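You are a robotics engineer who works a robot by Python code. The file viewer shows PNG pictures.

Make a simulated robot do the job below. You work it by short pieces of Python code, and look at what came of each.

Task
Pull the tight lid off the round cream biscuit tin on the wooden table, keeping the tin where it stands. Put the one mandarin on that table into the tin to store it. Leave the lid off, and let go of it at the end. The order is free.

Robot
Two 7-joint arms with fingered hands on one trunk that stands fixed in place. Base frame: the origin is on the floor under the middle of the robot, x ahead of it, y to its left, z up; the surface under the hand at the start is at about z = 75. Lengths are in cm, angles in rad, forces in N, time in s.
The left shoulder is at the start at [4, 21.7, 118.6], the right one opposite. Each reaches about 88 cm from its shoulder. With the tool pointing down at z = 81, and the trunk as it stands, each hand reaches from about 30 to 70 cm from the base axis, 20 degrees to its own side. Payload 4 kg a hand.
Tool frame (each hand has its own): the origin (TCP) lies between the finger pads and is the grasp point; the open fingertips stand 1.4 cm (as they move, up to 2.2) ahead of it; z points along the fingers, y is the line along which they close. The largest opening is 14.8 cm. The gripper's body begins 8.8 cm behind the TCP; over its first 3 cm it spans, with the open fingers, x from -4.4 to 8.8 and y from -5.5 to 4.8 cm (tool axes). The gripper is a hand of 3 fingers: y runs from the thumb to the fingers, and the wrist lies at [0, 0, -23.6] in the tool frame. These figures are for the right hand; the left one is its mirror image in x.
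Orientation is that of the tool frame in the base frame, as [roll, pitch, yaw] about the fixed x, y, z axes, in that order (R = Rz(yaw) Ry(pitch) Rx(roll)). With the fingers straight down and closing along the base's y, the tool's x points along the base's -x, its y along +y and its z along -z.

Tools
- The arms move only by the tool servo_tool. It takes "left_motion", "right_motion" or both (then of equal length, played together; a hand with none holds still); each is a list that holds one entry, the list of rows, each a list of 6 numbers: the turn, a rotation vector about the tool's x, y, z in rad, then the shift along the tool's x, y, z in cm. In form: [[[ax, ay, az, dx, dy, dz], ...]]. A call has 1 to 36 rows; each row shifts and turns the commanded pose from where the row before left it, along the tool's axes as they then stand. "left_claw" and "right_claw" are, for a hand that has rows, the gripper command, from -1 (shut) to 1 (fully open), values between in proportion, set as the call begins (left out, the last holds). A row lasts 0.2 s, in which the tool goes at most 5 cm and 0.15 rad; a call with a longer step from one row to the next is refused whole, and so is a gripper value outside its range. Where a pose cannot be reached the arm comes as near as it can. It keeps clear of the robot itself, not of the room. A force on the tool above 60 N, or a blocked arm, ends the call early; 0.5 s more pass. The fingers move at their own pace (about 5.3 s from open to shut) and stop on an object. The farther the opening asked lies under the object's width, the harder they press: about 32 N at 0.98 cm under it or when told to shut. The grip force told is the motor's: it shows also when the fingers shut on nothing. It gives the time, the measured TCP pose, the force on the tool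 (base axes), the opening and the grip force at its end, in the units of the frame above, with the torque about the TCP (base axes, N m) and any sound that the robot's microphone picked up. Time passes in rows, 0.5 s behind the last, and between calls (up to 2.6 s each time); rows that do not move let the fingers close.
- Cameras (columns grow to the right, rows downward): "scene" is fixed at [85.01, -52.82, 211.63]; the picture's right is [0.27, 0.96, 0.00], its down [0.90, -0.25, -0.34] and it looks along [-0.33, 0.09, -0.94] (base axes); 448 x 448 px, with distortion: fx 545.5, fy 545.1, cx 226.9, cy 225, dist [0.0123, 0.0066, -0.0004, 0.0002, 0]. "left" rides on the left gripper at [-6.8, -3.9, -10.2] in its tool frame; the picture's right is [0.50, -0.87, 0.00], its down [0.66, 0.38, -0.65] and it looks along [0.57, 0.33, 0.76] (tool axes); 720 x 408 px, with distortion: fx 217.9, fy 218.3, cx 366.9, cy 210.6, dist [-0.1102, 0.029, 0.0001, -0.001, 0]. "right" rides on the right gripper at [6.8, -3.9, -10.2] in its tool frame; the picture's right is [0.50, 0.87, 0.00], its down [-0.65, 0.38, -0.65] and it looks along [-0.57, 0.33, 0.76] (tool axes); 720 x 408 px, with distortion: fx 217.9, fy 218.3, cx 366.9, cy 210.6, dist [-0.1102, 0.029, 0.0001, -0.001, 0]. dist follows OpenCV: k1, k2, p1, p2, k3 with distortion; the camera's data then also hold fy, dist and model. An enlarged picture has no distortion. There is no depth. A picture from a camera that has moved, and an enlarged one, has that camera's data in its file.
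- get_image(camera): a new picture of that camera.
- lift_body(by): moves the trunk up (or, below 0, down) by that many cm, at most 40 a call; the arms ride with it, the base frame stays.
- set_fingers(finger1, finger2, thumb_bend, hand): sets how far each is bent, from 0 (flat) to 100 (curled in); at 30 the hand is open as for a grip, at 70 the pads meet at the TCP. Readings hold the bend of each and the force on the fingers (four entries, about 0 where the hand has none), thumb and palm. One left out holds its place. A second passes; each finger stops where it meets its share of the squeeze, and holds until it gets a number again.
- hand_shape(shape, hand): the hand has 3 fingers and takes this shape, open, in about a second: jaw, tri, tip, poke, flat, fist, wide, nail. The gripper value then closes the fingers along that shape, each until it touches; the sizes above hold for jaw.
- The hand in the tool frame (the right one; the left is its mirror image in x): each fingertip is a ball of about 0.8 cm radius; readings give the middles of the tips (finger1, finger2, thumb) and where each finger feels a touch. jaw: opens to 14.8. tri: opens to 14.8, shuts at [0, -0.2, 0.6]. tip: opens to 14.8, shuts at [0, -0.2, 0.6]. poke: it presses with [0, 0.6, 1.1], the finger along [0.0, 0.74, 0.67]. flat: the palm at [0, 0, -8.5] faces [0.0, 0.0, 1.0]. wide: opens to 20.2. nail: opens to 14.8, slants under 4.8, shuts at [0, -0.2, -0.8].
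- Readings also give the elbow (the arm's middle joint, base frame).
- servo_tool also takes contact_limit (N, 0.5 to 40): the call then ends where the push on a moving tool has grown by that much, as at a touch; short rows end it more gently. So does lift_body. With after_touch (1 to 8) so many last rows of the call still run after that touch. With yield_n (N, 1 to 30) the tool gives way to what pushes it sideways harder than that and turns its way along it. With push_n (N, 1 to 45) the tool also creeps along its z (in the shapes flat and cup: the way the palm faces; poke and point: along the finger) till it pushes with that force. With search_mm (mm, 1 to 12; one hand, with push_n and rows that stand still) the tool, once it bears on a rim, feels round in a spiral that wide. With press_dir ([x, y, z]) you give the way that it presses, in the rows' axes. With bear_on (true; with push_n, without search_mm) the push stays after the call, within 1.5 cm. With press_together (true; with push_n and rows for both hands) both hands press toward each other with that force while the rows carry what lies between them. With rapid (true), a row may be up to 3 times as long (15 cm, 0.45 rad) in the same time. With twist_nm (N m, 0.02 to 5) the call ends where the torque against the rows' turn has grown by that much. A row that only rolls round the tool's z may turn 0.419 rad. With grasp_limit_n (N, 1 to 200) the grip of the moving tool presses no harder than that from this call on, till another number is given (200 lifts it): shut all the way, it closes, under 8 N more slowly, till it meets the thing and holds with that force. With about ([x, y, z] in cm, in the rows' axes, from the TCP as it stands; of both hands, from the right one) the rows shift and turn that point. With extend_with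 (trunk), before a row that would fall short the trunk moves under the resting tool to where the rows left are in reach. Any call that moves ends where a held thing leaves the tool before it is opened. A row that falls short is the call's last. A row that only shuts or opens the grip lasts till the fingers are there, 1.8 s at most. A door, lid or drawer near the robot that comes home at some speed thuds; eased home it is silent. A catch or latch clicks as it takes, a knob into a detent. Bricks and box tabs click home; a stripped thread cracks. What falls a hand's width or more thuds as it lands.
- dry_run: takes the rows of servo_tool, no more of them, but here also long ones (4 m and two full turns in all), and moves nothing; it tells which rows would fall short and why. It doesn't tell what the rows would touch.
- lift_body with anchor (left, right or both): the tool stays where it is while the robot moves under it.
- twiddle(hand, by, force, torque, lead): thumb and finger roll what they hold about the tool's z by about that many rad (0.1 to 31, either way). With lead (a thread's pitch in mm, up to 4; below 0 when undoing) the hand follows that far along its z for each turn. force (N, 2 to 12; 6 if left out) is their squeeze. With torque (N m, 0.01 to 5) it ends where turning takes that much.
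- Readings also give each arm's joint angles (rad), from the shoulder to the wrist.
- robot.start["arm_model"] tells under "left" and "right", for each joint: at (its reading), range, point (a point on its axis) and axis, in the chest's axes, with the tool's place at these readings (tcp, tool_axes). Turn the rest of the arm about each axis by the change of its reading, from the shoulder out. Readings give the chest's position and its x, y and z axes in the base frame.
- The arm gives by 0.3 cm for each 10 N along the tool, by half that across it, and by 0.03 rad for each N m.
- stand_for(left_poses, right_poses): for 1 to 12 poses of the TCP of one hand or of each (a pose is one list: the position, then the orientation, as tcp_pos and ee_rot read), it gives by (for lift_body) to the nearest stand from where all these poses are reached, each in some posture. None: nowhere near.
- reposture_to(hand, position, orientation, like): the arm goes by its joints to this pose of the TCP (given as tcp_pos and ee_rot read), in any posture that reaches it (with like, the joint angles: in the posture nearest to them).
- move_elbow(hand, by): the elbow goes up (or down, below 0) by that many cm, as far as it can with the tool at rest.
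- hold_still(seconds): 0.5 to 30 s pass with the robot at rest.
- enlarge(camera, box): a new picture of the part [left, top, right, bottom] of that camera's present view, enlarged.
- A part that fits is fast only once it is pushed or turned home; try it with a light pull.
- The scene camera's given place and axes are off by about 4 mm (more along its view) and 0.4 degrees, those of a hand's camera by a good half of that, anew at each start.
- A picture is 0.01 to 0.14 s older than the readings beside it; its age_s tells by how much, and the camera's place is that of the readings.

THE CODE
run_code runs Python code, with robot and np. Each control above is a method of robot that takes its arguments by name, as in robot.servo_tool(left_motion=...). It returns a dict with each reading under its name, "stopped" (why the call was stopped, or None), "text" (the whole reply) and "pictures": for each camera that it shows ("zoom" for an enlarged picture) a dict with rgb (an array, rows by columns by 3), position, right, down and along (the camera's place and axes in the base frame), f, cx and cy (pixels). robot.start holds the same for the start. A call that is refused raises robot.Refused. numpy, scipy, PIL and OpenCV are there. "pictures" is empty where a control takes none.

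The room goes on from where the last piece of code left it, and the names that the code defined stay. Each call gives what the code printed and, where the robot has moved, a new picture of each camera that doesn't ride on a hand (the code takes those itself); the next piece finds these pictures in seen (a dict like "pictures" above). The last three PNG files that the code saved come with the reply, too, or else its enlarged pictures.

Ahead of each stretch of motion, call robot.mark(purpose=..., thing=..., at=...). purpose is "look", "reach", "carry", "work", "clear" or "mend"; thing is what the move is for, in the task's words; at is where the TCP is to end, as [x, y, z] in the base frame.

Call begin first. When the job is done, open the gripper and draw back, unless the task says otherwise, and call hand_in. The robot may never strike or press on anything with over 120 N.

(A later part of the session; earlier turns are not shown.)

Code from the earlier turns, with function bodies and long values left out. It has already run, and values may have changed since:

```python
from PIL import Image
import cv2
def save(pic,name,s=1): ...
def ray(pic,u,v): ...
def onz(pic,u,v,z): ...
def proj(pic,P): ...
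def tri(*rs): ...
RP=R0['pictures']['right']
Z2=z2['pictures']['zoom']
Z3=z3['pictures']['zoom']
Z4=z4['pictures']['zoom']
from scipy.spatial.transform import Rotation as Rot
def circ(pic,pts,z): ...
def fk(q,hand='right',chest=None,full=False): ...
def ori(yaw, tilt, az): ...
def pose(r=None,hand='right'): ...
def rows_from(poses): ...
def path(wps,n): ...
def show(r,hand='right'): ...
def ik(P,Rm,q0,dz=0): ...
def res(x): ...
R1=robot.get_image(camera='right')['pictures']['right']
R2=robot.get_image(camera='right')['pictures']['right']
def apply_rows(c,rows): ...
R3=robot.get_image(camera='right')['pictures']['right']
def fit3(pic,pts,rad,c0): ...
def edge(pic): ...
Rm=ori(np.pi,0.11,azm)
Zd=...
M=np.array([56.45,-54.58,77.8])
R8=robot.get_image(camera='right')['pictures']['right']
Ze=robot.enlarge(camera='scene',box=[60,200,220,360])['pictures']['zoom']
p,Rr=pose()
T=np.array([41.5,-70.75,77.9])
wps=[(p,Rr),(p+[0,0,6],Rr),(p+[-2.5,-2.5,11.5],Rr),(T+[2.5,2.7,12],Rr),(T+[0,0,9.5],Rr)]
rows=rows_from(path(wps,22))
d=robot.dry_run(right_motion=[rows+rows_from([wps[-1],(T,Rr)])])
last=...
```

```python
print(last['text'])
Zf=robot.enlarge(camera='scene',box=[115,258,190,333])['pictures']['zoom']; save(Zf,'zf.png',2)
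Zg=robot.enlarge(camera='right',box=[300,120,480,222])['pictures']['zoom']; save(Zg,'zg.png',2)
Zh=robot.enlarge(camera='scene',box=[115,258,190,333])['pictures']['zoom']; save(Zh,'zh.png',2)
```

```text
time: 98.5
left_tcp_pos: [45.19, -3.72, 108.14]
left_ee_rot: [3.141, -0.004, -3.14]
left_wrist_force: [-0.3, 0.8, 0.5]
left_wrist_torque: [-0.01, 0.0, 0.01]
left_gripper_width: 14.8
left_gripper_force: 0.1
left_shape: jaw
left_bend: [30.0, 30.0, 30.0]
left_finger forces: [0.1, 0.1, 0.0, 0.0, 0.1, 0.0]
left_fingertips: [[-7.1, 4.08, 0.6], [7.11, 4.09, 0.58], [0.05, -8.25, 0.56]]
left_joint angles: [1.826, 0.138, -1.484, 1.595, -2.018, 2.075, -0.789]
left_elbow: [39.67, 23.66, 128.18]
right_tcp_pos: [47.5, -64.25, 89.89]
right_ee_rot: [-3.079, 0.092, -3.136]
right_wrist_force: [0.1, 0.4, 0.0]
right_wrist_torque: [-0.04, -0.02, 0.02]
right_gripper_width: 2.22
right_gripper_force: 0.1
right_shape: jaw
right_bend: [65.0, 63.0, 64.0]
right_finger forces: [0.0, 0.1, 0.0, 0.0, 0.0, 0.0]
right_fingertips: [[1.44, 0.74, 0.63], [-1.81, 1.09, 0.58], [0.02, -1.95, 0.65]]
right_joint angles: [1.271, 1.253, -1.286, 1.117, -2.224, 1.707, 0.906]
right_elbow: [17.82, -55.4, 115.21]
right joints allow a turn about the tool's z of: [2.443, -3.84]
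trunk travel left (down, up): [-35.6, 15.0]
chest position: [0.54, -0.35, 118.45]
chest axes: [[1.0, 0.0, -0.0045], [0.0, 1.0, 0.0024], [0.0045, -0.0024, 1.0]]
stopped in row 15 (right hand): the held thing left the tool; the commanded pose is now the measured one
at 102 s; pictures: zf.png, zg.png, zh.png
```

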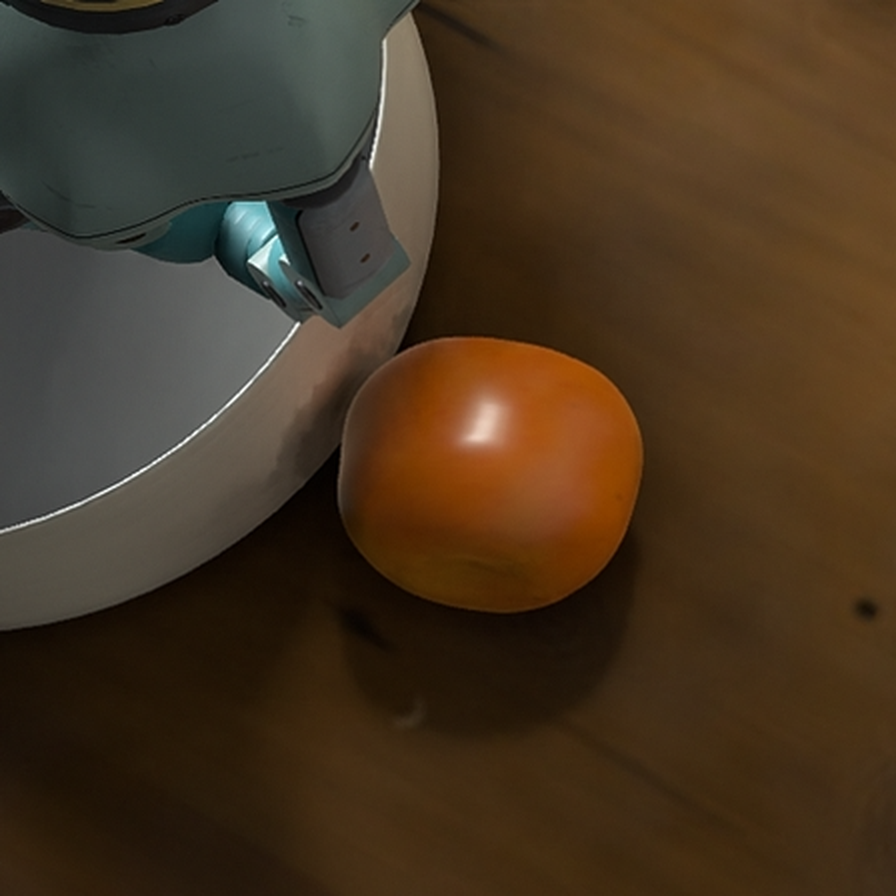

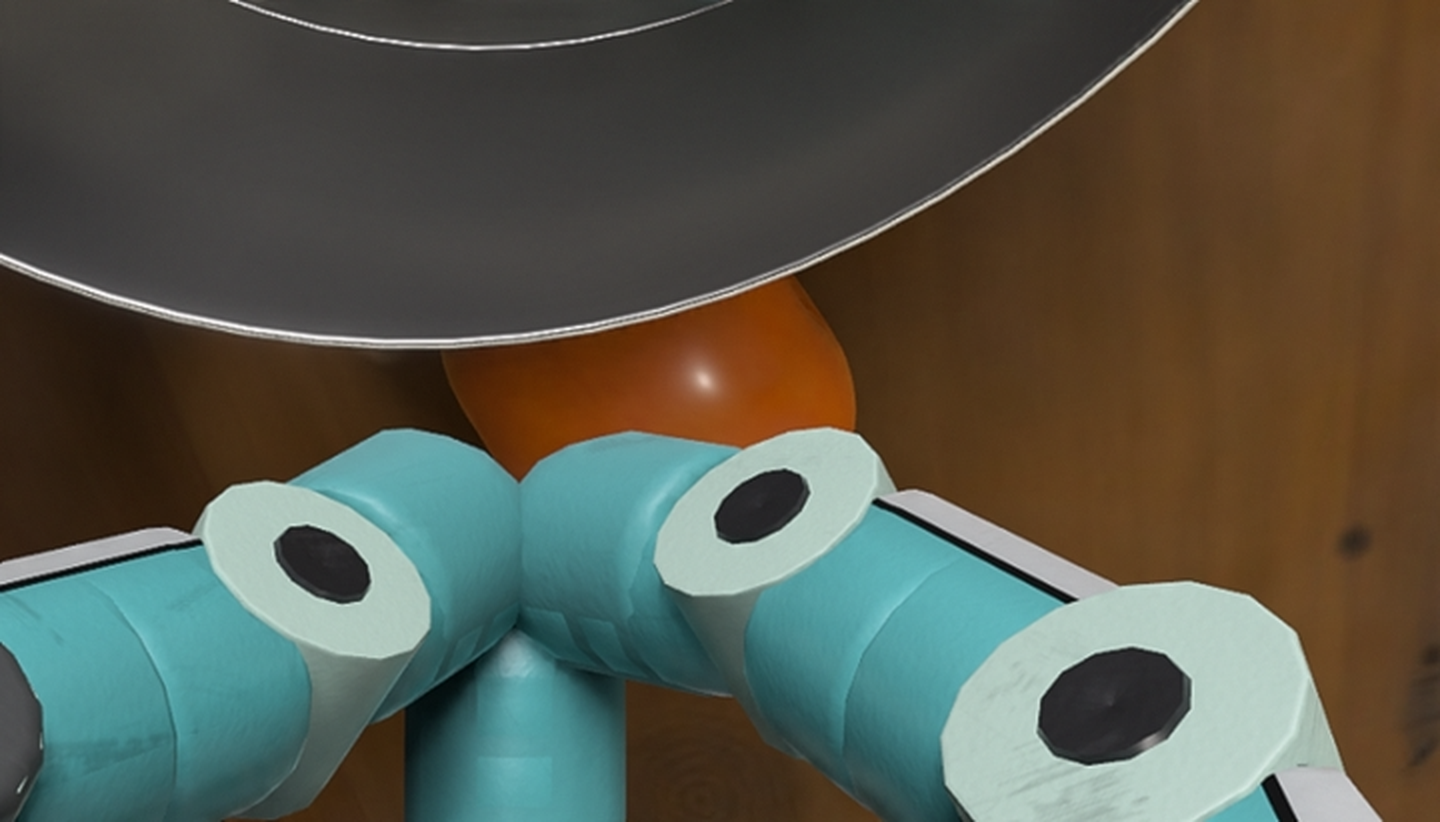

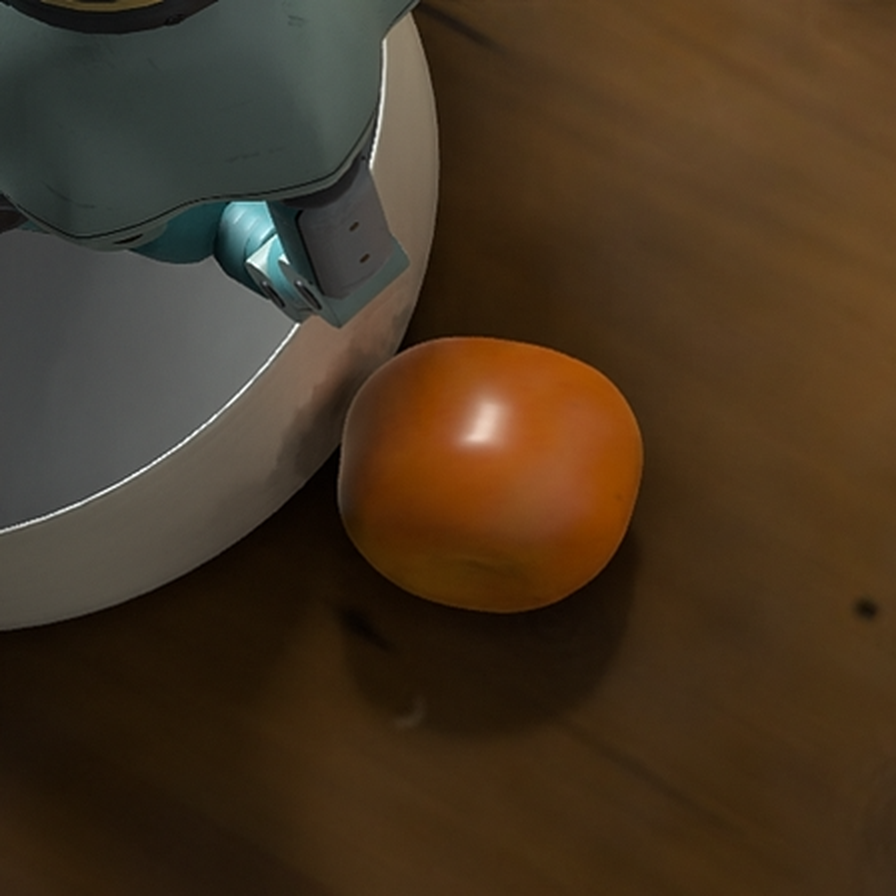

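```python
def omask(pic):
    g=pic['rgb'].astype(float); return g
out=np.array([(338,490),(343,430),(365,380),(405,350),(460,337),(530,343),(590,366),(630,405),(644,460),(635,515),(610,565),(565,598),(500,612),(440,604),(385,577),(350,540)])/2
for z in [77.5,78.2]:
    P=np.array([onz(Zf,u,v,z) for u,v in out]); print(z,cv2.fitEllipse(P[:,:2].astype(np.float32)))
print('scene bias at old mandarin', onz(Z3,200,222.5,77.56)-np.array([56.5,-54.7,77.56]))
print('scene bias at knob', onz(Z4,94.5,104.3,85.8)-np.array([41.2,-70.55,85.8]))
print('hand cam', onz(Zg,441/2,350/2,78.2),onz(Zg,856/2,410/2,78.2),onz(Zg,795/2,275/2,78.2),onz(Zg,515/2,478/2,78.2))
print(np.round(P[:,:2],2))
# where was the mandarin in the first grip
print(tri(ray(R8,364,193),ray(Ze,356,322)))
for z in [77.3,77.6,77.9]: print(onz(R8,364,193.3,z), np.linalg.norm(onz(R8,312.5,193,z)-onz(R8,415,193,z)))
```

```text
77.5 ((51.32157897949219, -61.728660583496094), (5.894569396972656, 6.604514122009277), 148.93618774414062)
78.2 ((51.49739456176758, -61.682167053222656), (5.8638081550598145, 6.570045471191406), 148.93621826171875)
scene bias at old mandarin [ 0.62737387 -0.1283791   0.        ]
scene bias at knob [ 0.62984632 -0.24834666  0.        ]
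hand cam [ 52.59756227 -64.06094684  78.2       ] [ 50.08932814 -58.42221812  78.2       ] [ 48.81415263 -60.45304999  78.2       ] [ 53.96299903 -62.02475009  78.2       ]
[[ 51.02 -64.79]
 [ 49.81 -64.41]
 [ 48.89 -63.74]
 [ 48.49 -62.79]
 [ 48.54 -61.62]
 [ 49.06 -60.23]
 [ 49.88 -59.14]
 [ 50.92 -58.53]
 [ 52.13 -58.52]
 [ 53.21 -58.98]
 [ 54.09 -59.72]
 [ 54.5  -60.78]
 [ 54.42 -62.14]
 [ 53.93 -63.29]
 [ 53.07 -64.26]
 [ 52.11 -64.79]]
(array([ 57.36874094, -54.84536832,  76.59740661]), [np.float64(0.4818484832533931), np.float64(0.48184848325339336)])
[ 56.71659387 -54.5839331   77.3       ] 6.430847597180038
[ 56.48621135 -54.67555041  77.6       ] 6.245342378030618
[ 56.25582883 -54.76716773  77.9       ] 6.059837158881184
at 102 s; pictures: none, as the robot has not moved
```

```python
camT=dict(position=np.array([6.8,-3.9,-10.2]),right=np.array([0.5,0.866,0]),down=np.array([-0.655,0.378,-0.655]),along=np.array([-0.567,0.3275,0.756]),f=217.9,fy=218.3,cx=364.5,cy=210.6,dist=RP['dist'])
u1=np.array([0.866,0.5,0]); n1=np.array([0.5,-0.866,0])
def fp(u,v,w):
    o,d=ray(camT,u/2,v/2); P=o+d*(w-o@n1)/(d@n1); return round(P@u1,2),round(P[2],2)
print('open9.2',fp(1060,380,1.0),fp(965,293,0.85)); print('open5.5',fp(1000,383,1.0),fp(895,316,0.85)); print('open14.8',fp(1066,380,1.0),fp(1033,270,0.85))
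def fingerpts(op):
    t=(op-5.5)/3.7
    k=np.array(fp(1000,383,1.0))*(1-t)+np.array(fp(1060,380,1.0))*t
    dd=np.array(fp(895,316,0.85))*(1-t)+np.array(fp(965,293,0.85))*t
    ch=[np.array([3.8,-9.5,1.3]),np.r_[k,1.3],np.r_[dd,1.05],np.array([op/2+0.8,0.6,0.9])]
    pl=np.vstack([np.linspace(a,b,12) for a,b in zip(ch[:-1],ch[1:])])
    return [(np.c_[pl[:,0]*np.cos(a),pl[:,0]*np.sin(a),pl[:,1]],pl[:,2]) for a in np.radians([30,150,270])]
def clear(P,R,op):
    o=[]
    for pts,rad in fingerpts(op):
        W=P+R.apply(pts); dr=np.abs(np.linalg.norm(W[:,:2]-[41.2,-70.55],axis=1)-9.8); dz=np.maximum(W[:,2]-83.6,0)
        o.append(round(float(np.min(np.hypot(dr,dz)-rad)),2))
    return o
C=np.array([50.87,-61.5,78.15])
for ta in [0,0.05,0.1]:
    for dy in [0.15,0.23,0.3]:
        R_=Rot.from_rotvec(np.array([np.sin(3.897),-np.cos(3.897),0])*ta)*ori(np.pi+dy,0.07,-0.705)
        P=C-R_.apply([0,0,0.5]); print(ta,dy,[clear(P,R_,op) for op in [8.3,7,5.2]])
```

```text
open9.2 (np.float64(6.57), np.float64(-4.96)) (np.float64(6.48), np.float64(-1.46))
open5.5 (np.float64(5.82), np.float64(-4.54)) (np.float64(4.96), np.float64(-1.14))
open14.8 (np.float64(6.64), np.float64(-5.01)) (np.float64(7.84), np.float64(-1.72))
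0 0.15 [[1.01, 7.18, -0.32], [0.99, 6.83, -0.3], [0.97, 5.94, -0.23]]
0 0.23 [[0.51, 7.19, 0.18], [0.5, 6.84, 0.19], [0.51, 5.94, 0.22]]
0 0.3 [[0.06, 7.19, 0.63], [0.08, 6.84, 0.61], [0.11, 5.94, 0.62]]
0.05 0.15 [[1.22, 7.48, -0.06], [1.2, 6.83, -0.03], [1.18, 5.93, 0.01]]
0.05 0.23 [[0.72, 7.49, 0.44], [0.72, 6.84, 0.45], [0.72, 5.94, 0.47]]
0.05 0.3 [[0.28, 7.48, 0.89], [0.29, 6.83, 0.88], [0.32, 5.93, 0.87]]
0.1 0.15 [[1.24, 7.46, 0.2], [1.27, 6.81, 0.23], [1.29, 5.91, 0.27]]
0.1 0.23 [[0.81, 7.46, 0.7], [0.84, 6.82, 0.71], [0.91, 5.92, 0.72]]
0.1 0.3 [[0.39, 7.45, 1.14], [0.45, 6.81, 1.13], [0.54, 5.91, 1.12]]
at 102 s; pictures: none, as the robot has not moved
```

```python
Rg=Rot.from_rotvec(np.array([np.sin(3.897),-np.cos(3.897),0])*0.08)*ori(np.pi+0.245,0.07,-0.705)
G2=C-Rg.apply([0,0,0.5])
print([clear(G2+[0,0,h],Rg,8.3) for h in range(0,8)])
pre2=G2+[0.2,0.2,8]
rows=rows_from(path([pose(),(pre2+[-0.6,-0.5,2],Rg),(pre2,Rg)],13))
d=robot.dry_run(right_motion=[rows+rows_from([(pre2,Rg),(G2,Rg)])]); print(d['text'])
if 'every row' in d['text']:
    robot.mark(purpose='mend',thing='mandarin',at=[float(x) for x in G2])
    last=robot.servo_tool(right_motion=[rows],right_claw=8.3/7.4-1,grasp_limit_n=200); show(last); print(pre2,Rg.as_euler('xyz'))
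    R10=robot.get_image(camera='right')['pictures']['right']; save(R10,'r10.png',2)
    u,v=proj(R10,C)[0]
    Zi=robot.enlarge(camera='right',box=[int(u-120),int(v-68),int(u+120),int(v+68)])['pictures']['zoom']
    im=cv2.resize(Zi['rgb'],None,fx=2,fy=2).copy(); q=proj(Zi,C)[0]*2; cv2.circle(im,(int(q[0]),int(q[1])),4,(0,255,0),-1); Image.fromarray(im).save('zi.png')
```

```text
[[0.69, 7.47, 0.69], [0.69, 7.47, 0.74], [0.69, 7.47, 0.78], [0.69, 7.47, 0.82], [0.7, 7.47, 0.89], [0.73, 7.47, 0.97], [0.82, 7.47, 1.2], [1.25, 7.54, 1.8]]
every row is in reach
right fingertips at the last pose, as now bent (base frame): [[50.2, -61.3, 78.0], [51.4, -61.0, 77.9], [51.0, -62.2, 78.1]]
stopped: None t 108.2
  tcp_pos [50.98, -61.23, 86.57]
  ee_rot [-3.046, -0.023, -2.895]
  wrist_force [-0.1, 0.5, -0.6]
  wrist_torque [0.02, -0.02, -0.01]
  gripper_width 8.34
  gripper_force 0.1
  finger forces [0.0, 0.1, 0.0, 0.0, 0.0, 0.0]
  fingertips [[4.34, 2.52, 0.63], [-4.37, 2.44, 0.61], [-0.03, -5.03, 0.61]]
  joint angles [1.299, 1.073, -1.372, 0.958, -2.288, 1.742, 0.677]
  elbow [23.76, -52.15, 113.48]
 chest [0.55, -0.34, 118.45]
  right joints allow a turn about the tool's z of [2.443, -3.665]
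[ 51.07239173 -61.25000181  86.64748815] [-3.0456356  -0.02916636 -2.89520804]
at 109 s; pictures: scene, r10.png, zi.png
```

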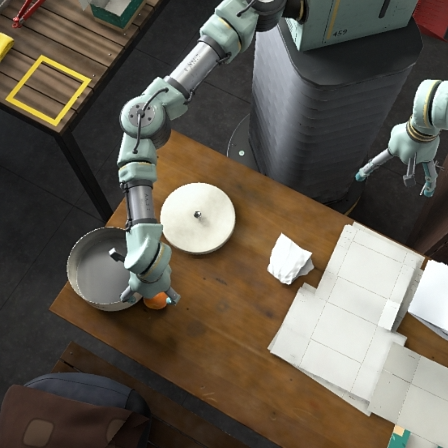

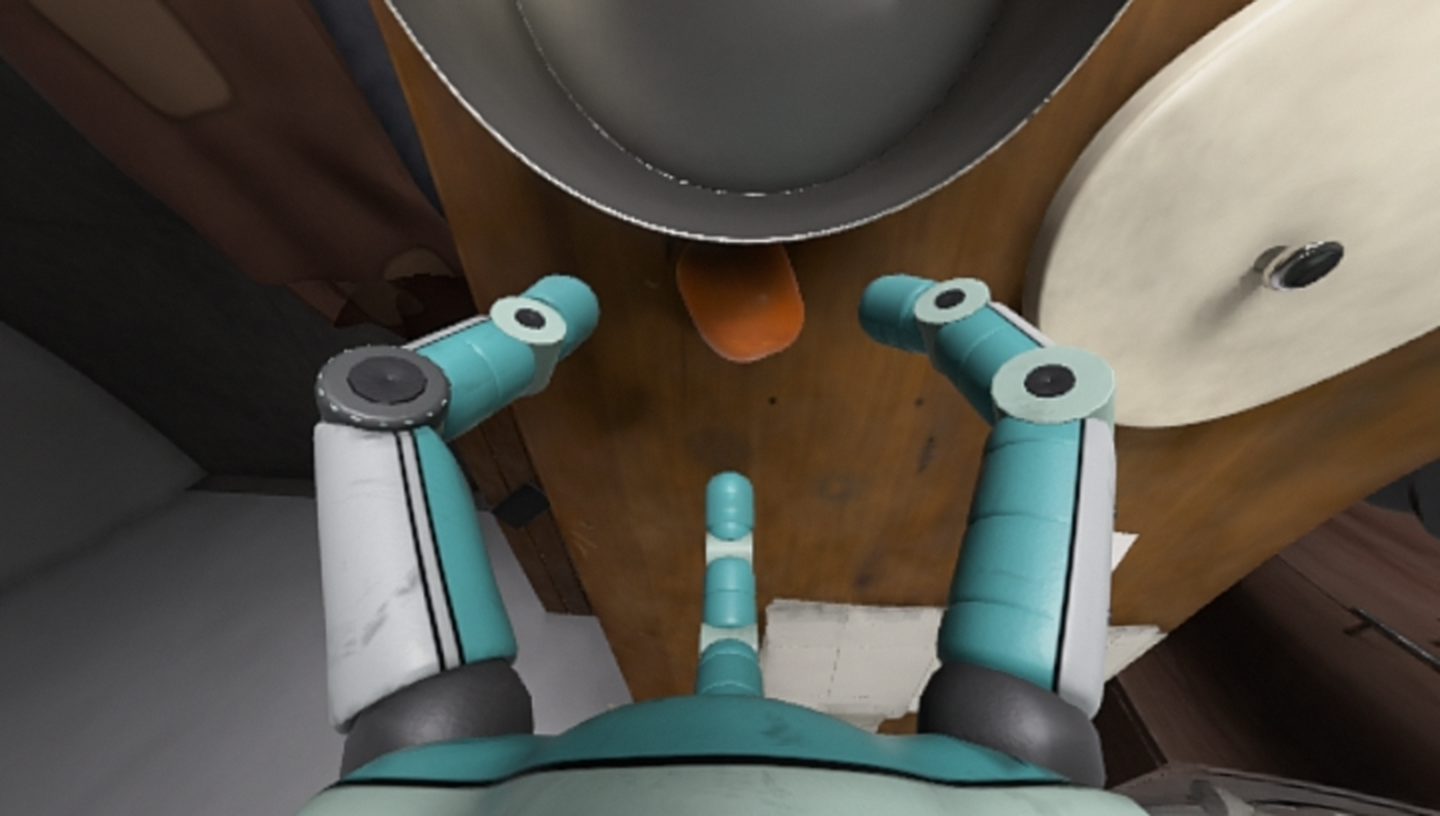

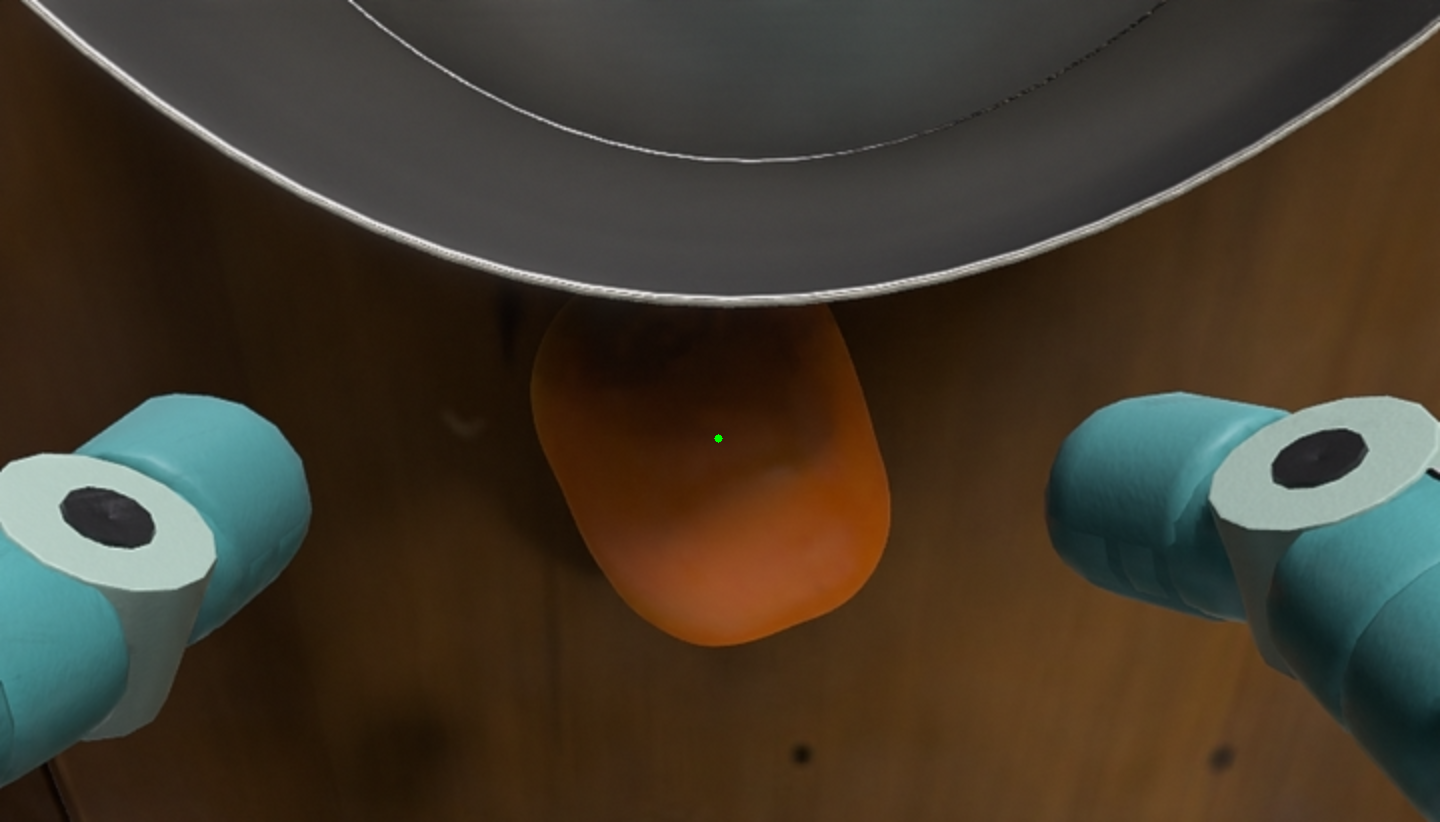

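```python
last=robot.servo_tool(right_motion=[rows_from(path([pose(),(G2+[0,0,-0.05],Rg)],14))],contact_limit=4); show(last)
if not last['stopped']:
    last=robot.servo_tool(right_motion=[[[0]*6]*6],right_claw=5.1/7.4-1,grasp_limit_n=18); show(last)
R11=robot.get_image(camera='right')['pictures']['right']; save(R11,'r11.png',2)
Zj=robot.enlarge(camera='scene',box=[100,240,212,352])['pictures']['zoom']; save(Zj,'zj.png',2)
R12=robot.get_image(camera='right')['pictures']['right']; save(R12,'r12.png',2)
```

```text
stopped: None t 115.7
  tcp_pos [50.88, -61.46, 78.6]
  ee_rot [-3.043, -0.03, -2.898]
  wrist_force [-0.2, -0.1, -0.5]
  wrist_torque [0.0, 0.0, 0.02]
  gripper_width 8.34
  gripper_force 0.1
  finger forces [0.0, 0.1, 0.0, 0.1, 0.0, 0.1]
  fingertips [[4.34, 2.52, 0.63], [-4.37, 2.44, 0.61], [-0.03, -5.03, 0.61]]
  joint angles [1.138, 0.981, -1.325, 0.791, -2.22, 1.553, 0.686]
  elbow [24.8, -50.34, 109.64]
 chest [0.56, -0.33, 118.45]
  right joints allow a turn about the tool's z of [2.443, -3.665]
stopped: None t 118.2
  tcp_pos [50.92, -61.44, 78.55]
  ee_rot [-3.043, -0.03, -2.898]
  wrist_force [1.1, 1.1, 0.3]
  wrist_torque [0.01, -0.02, 0.01]
  gripper_width 5.54
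  gripper_force 14.8
  finger forces [8.1, 10.1, 0.1, 0.0, 7.8, 0.1]
  fingertips [[2.67, 1.58, 0.38], [-2.92, 1.58, 0.39], [0.06, -3.27, 0.34]]
  joint angles [1.138, 0.981, -1.325, 0.792, -2.22, 1.552, 0.688]
  elbow [24.8, -50.34, 109.64]
 chest [0.59, -0.33, 118.45]
  left_mean force [-0.1, -0.12, 0.04]
  right_mean force [0.64, 0.61, -0.07]
  right_touch [[2.34, 1.14, 0.47], [-2.5, 1.29, 0.48], [0.25, -2.83, 0.41]]
  right joints allow a turn about the tool's z of [2.443, -3.665]
at 119 s; pictures: scene, r11.png, zj.png, r12.png
```

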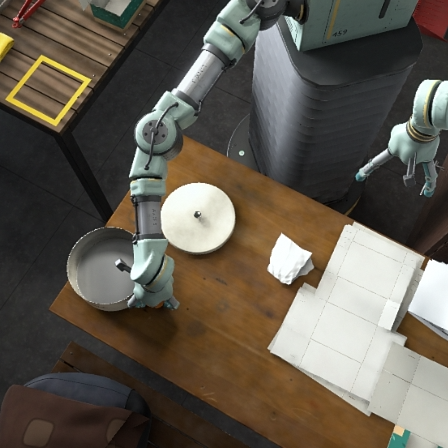

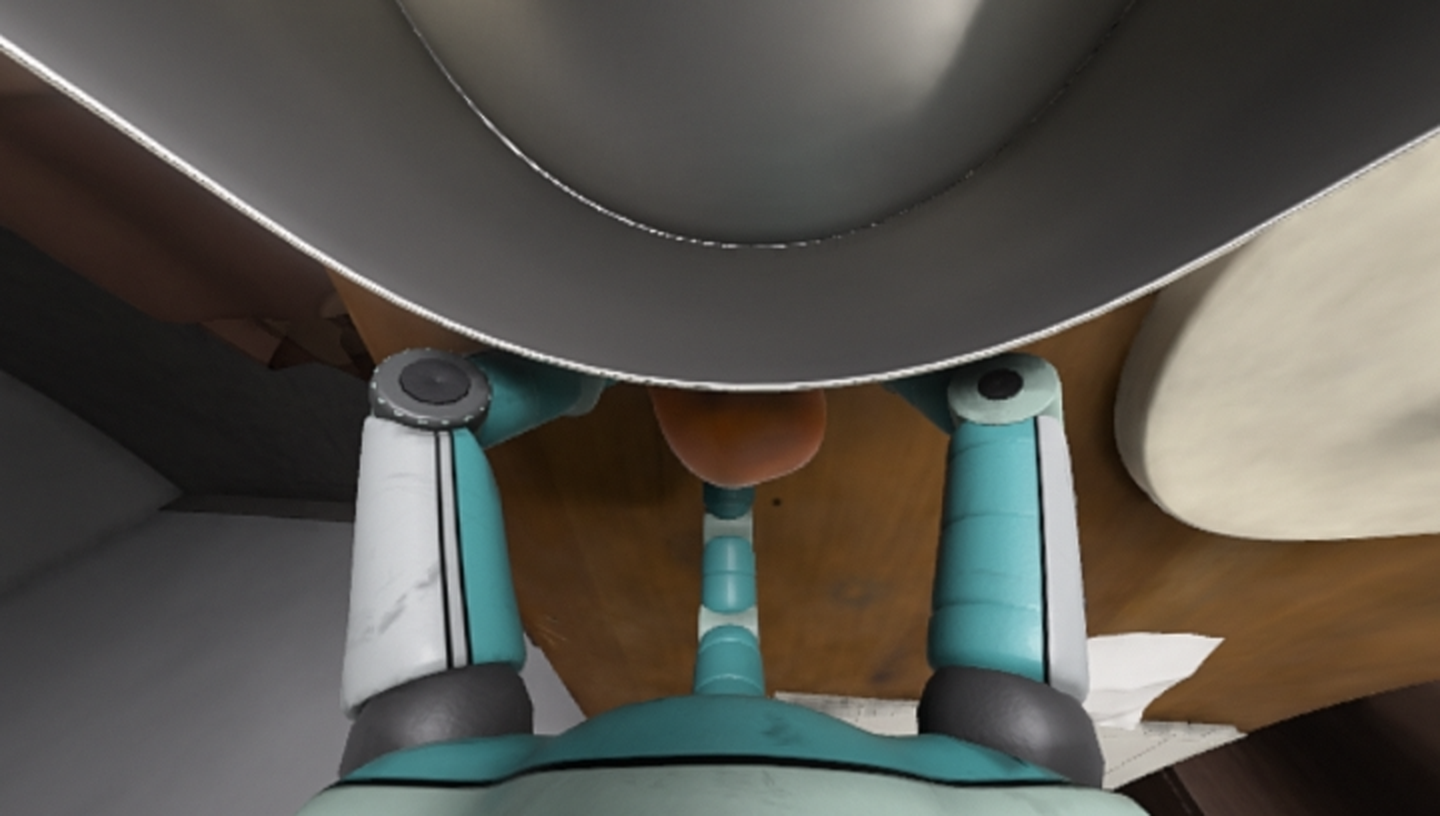

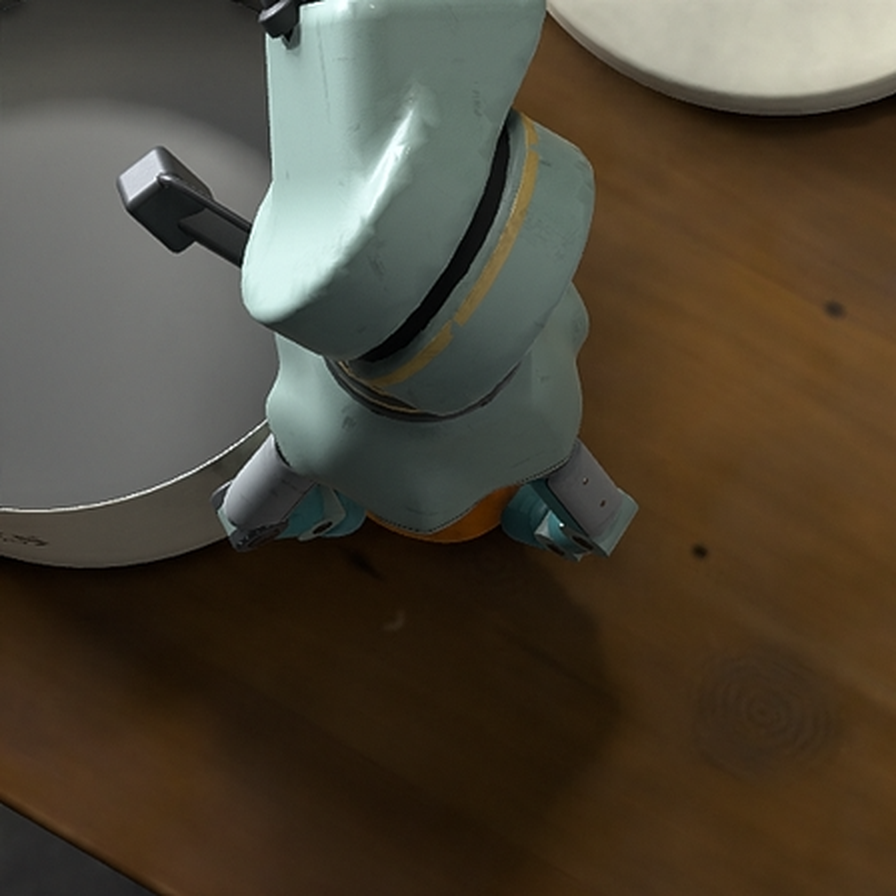

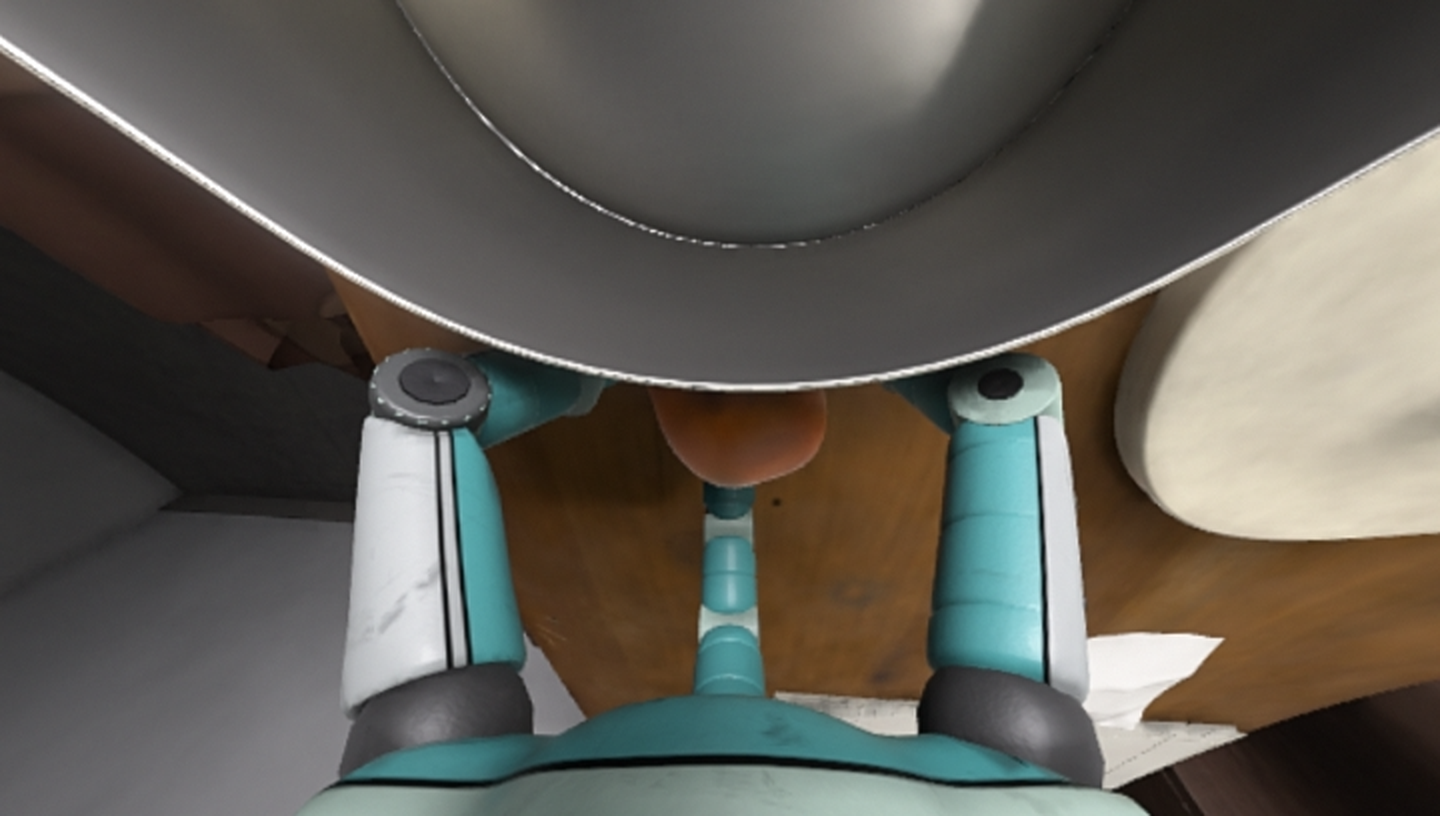

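```python
p,Rr=pose()
robot.mark(purpose='carry',thing='mandarin',at=[41.2,-70.9,78.7])
last=robot.servo_tool(right_motion=[rows_from(path([(p,Rr),(p+[0.5,0.5,2],Rr)],6))]); show(last)
R13=robot.get_image(camera='right')['pictures']['right']; save(R13,'r13.png',2)
Zj=robot.enlarge(camera='scene',box=[100,240,212,352])['pictures']['zoom']; save(Zj,'zj.png',2)
R14=robot.get_image(camera='right')['pictures']['right']; save(R14,'r14.png',2)
```

```text
stopped: None t 121.1
  tcp_pos [51.31, -61.11, 80.55]
  ee_rot [-3.043, -0.03, -2.898]
  wrist_force [-0.8, 0.8, -0.7]
  wrist_torque [0.01, 0.01, 0.01]
  gripper_width 5.54
  gripper_force 13.6
  finger forces [8.2, 8.3, 0.1, 0.0, 7.6, 0.0]
  fingertips [[2.7, 1.54, 0.37], [-2.92, 1.58, 0.39], [0.06, -3.27, 0.34]]
  joint angles [1.18, 0.998, -1.342, 0.84, -2.241, 1.6, 0.7]
  elbow [24.75, -50.76, 110.54]
 chest [0.57, -0.34, 118.45]
  right_touch [[2.38, 1.22, 0.39], [-2.4, 1.26, 0.52], [0.15, -2.74, 0.47]]
  right joints allow a turn about the tool's z of [2.443, -3.665]
at 122 s; pictures: scene, r13.png, zj.png, r14.png
```

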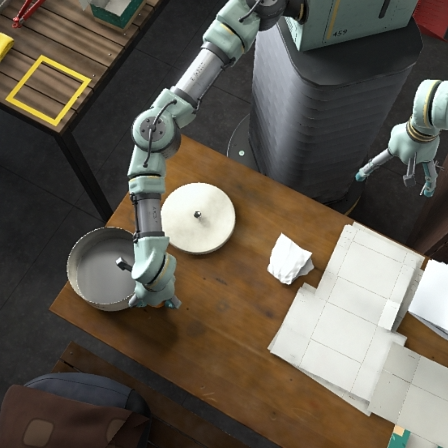

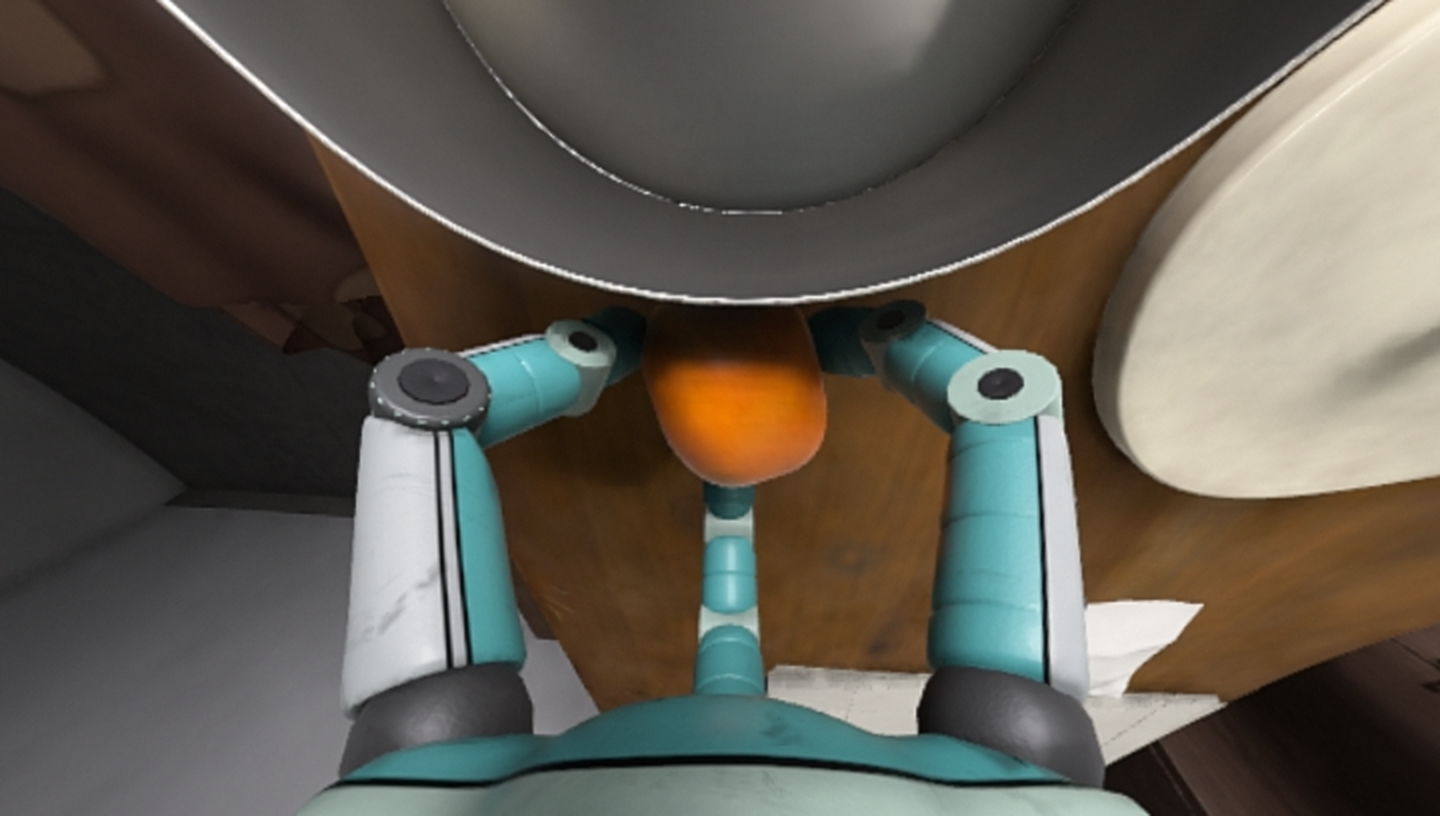

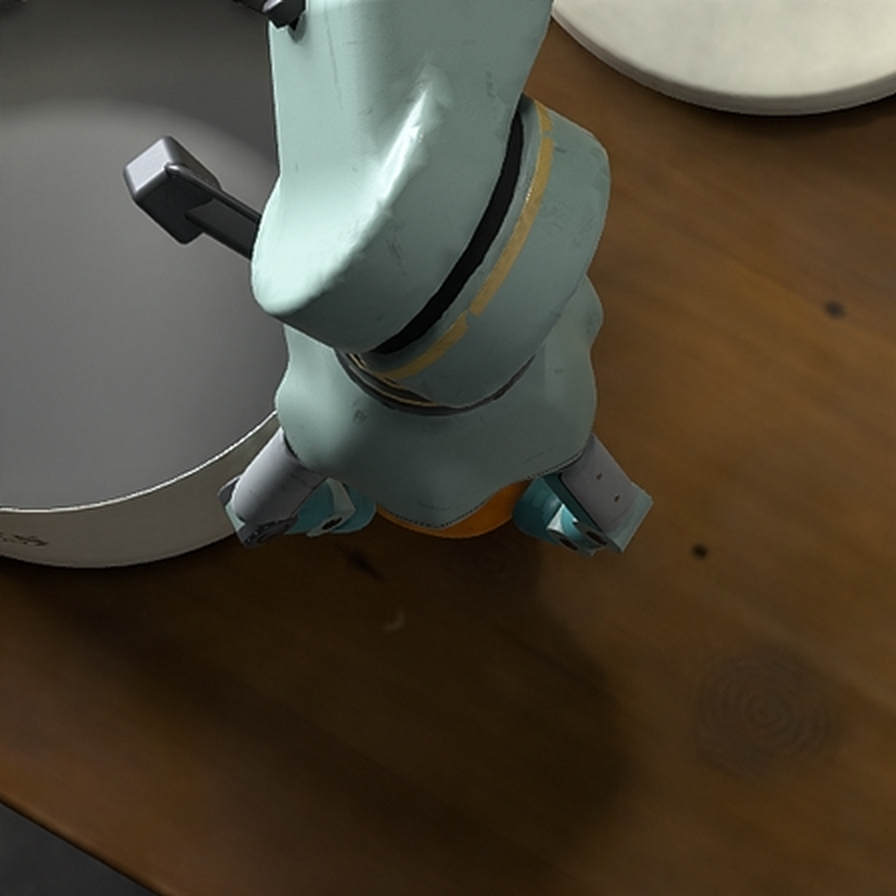

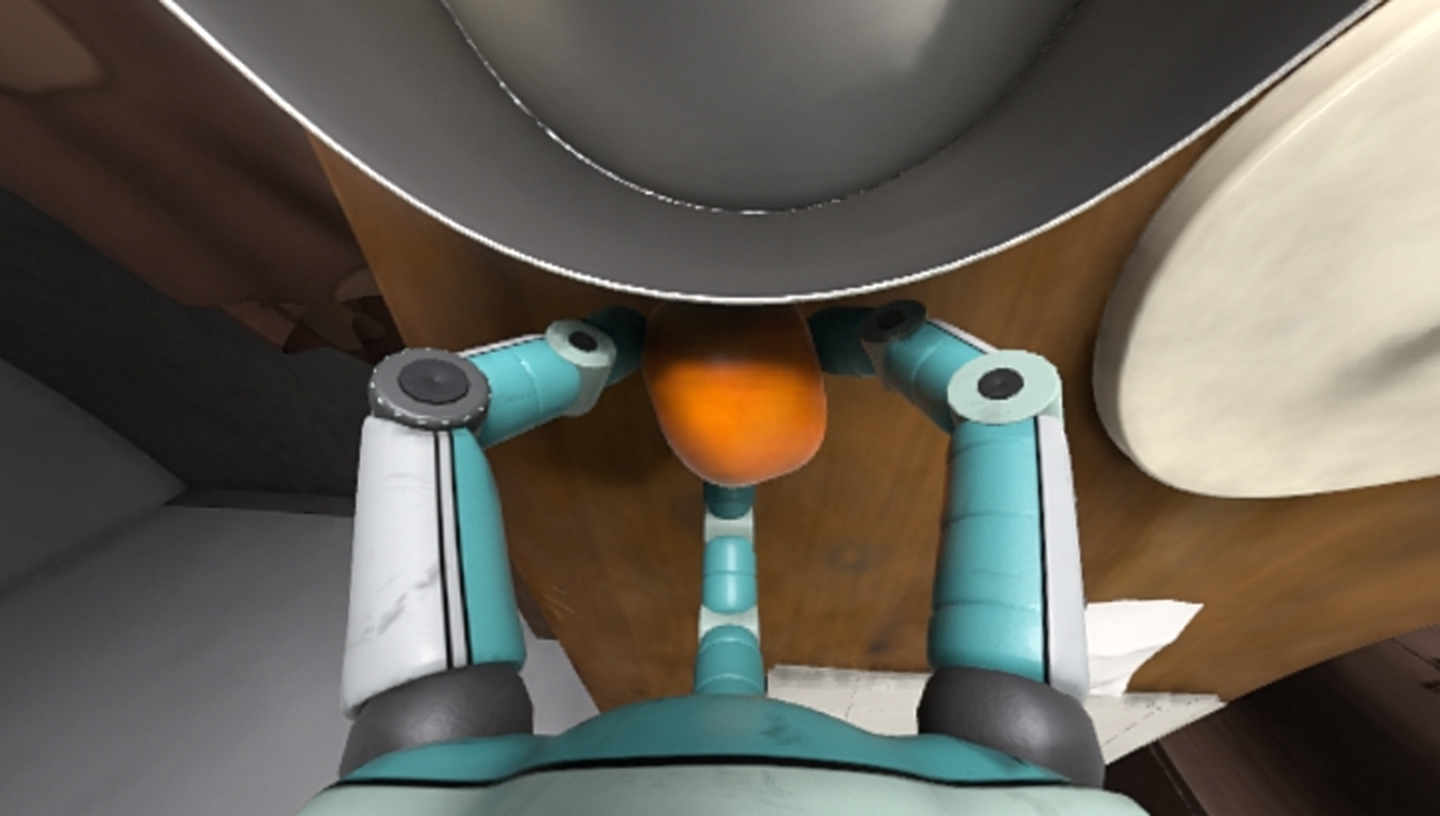

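```python
p,Rr=pose()
T=np.array([41.2,-70.95,78.6])
print([clear(T,Rr,op) for op in [5.5,7.8]])
wps=[(p,Rr),(p+[0.3,0.3,6],Rr),(p+[-1.5,-1.5,9],Rr),(T+[1.6,1.6,10.9],Rr),(T+[0,0,7.5],Rr),(T+[0,0,1.3],Rr)]
rows=rows_from(path(wps,28))
d=robot.dry_run(right_motion=[rows+rows_from([wps[-1],(T-[0,0,0.3],Rr)])]); print(d['text'])
if 'every row' in d['text']:
    last=robot.servo_tool(right_motion=[rows]); show(last)
    if not last['stopped']:
        p,Rr=pose()
        last=robot.servo_tool(right_motion=[rows_from([(p+[0,0,-0.2*i],Rr) for i in range(11)])],contact_limit=2.5); show(last)
    R15=robot.get_image(camera='right')['pictures']['right']; save(R15,'r15.png',2)
    Zk=robot.enlarge(camera='scene',box=[55,213,167,325])['pictures']['zoom']; save(Zk,'zk.png',2)
```

```text
[[2.69, 2.63, 2.77], [2.21, 2.15, 2.35]]
every row is in reach
right fingertips at the last pose, as now bent (base frame): [[38.2, -70.0, 77.9], [43.7, -68.6, 77.8], [42.1, -74.0, 78.3]]
stopped: None t 128.3
  tcp_pos [41.22, -70.79, 80.15]
  ee_rot [-3.043, -0.03, -2.897]
  wrist_force [-0.6, -0.1, -0.9]
  wrist_torque [0.0, 0.0, -0.01]
  gripper_width 5.54
  gripper_force 13.8
  finger forces [8.1, 8.2, 0.0, 0.0, 7.6, 0.0]
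  fingertips [[2.7, 1.54, 0.37], [-2.92, 1.58, 0.39], [0.06, -3.27, 0.34]]
  joint angles [1.072, 1.225, -1.342, 0.85, -2.061, 1.473, 0.531]
  elbow [17.72, -54.89, 111.6]
 chest [0.46, -0.23, 118.5]
  right_touch [[2.36, 1.26, 0.41], [-2.44, 1.24, 0.49], [0.27, -2.79, 0.56]]
  right joints allow a turn about the tool's z of [2.618, -3.491]
stopped: stopped in row 8 (right hand): the force on the tool changed by as much as was asked; the commanded pose now lies on the row's line, as far along as the tool got t 130.4
  tcp_pos [41.42, -70.83, 78.81]
  ee_rot [-3.045, -0.032, -2.897]
  wrist_force [0.5, 0.9, 1.1]
  wrist_torque [0.0, 0.03, -0.01]
  gripper_width 5.55
  gripper_force 14.5
  finger forces [7.6, 8.5, 0.0, 0.0, 7.8, 0.1]
  fingertips [[2.68, 1.64, 0.4], [-2.92, 1.58, 0.39], [0.06, -3.27, 0.34]]
  joint angles [1.049, 1.201, -1.337, 0.812, -2.046, 1.45, 0.522]
  elbow [17.94, -54.49, 111.35]
 chest [0.45, -0.21, 118.5]
  right_touch [[2.33, 1.22, 0.41], [-2.39, 1.31, 0.5], [0.19, -2.79, 0.53]]
  right joints allow a turn about the tool's z of [2.618, -3.491]
  stopped in row 8 (right hand) the force on the tool changed by as much as was asked; the commanded pose now lies on the row's line, as far along as the tool got
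at 130 s; pictures: scene, r15.png, zk.png
```

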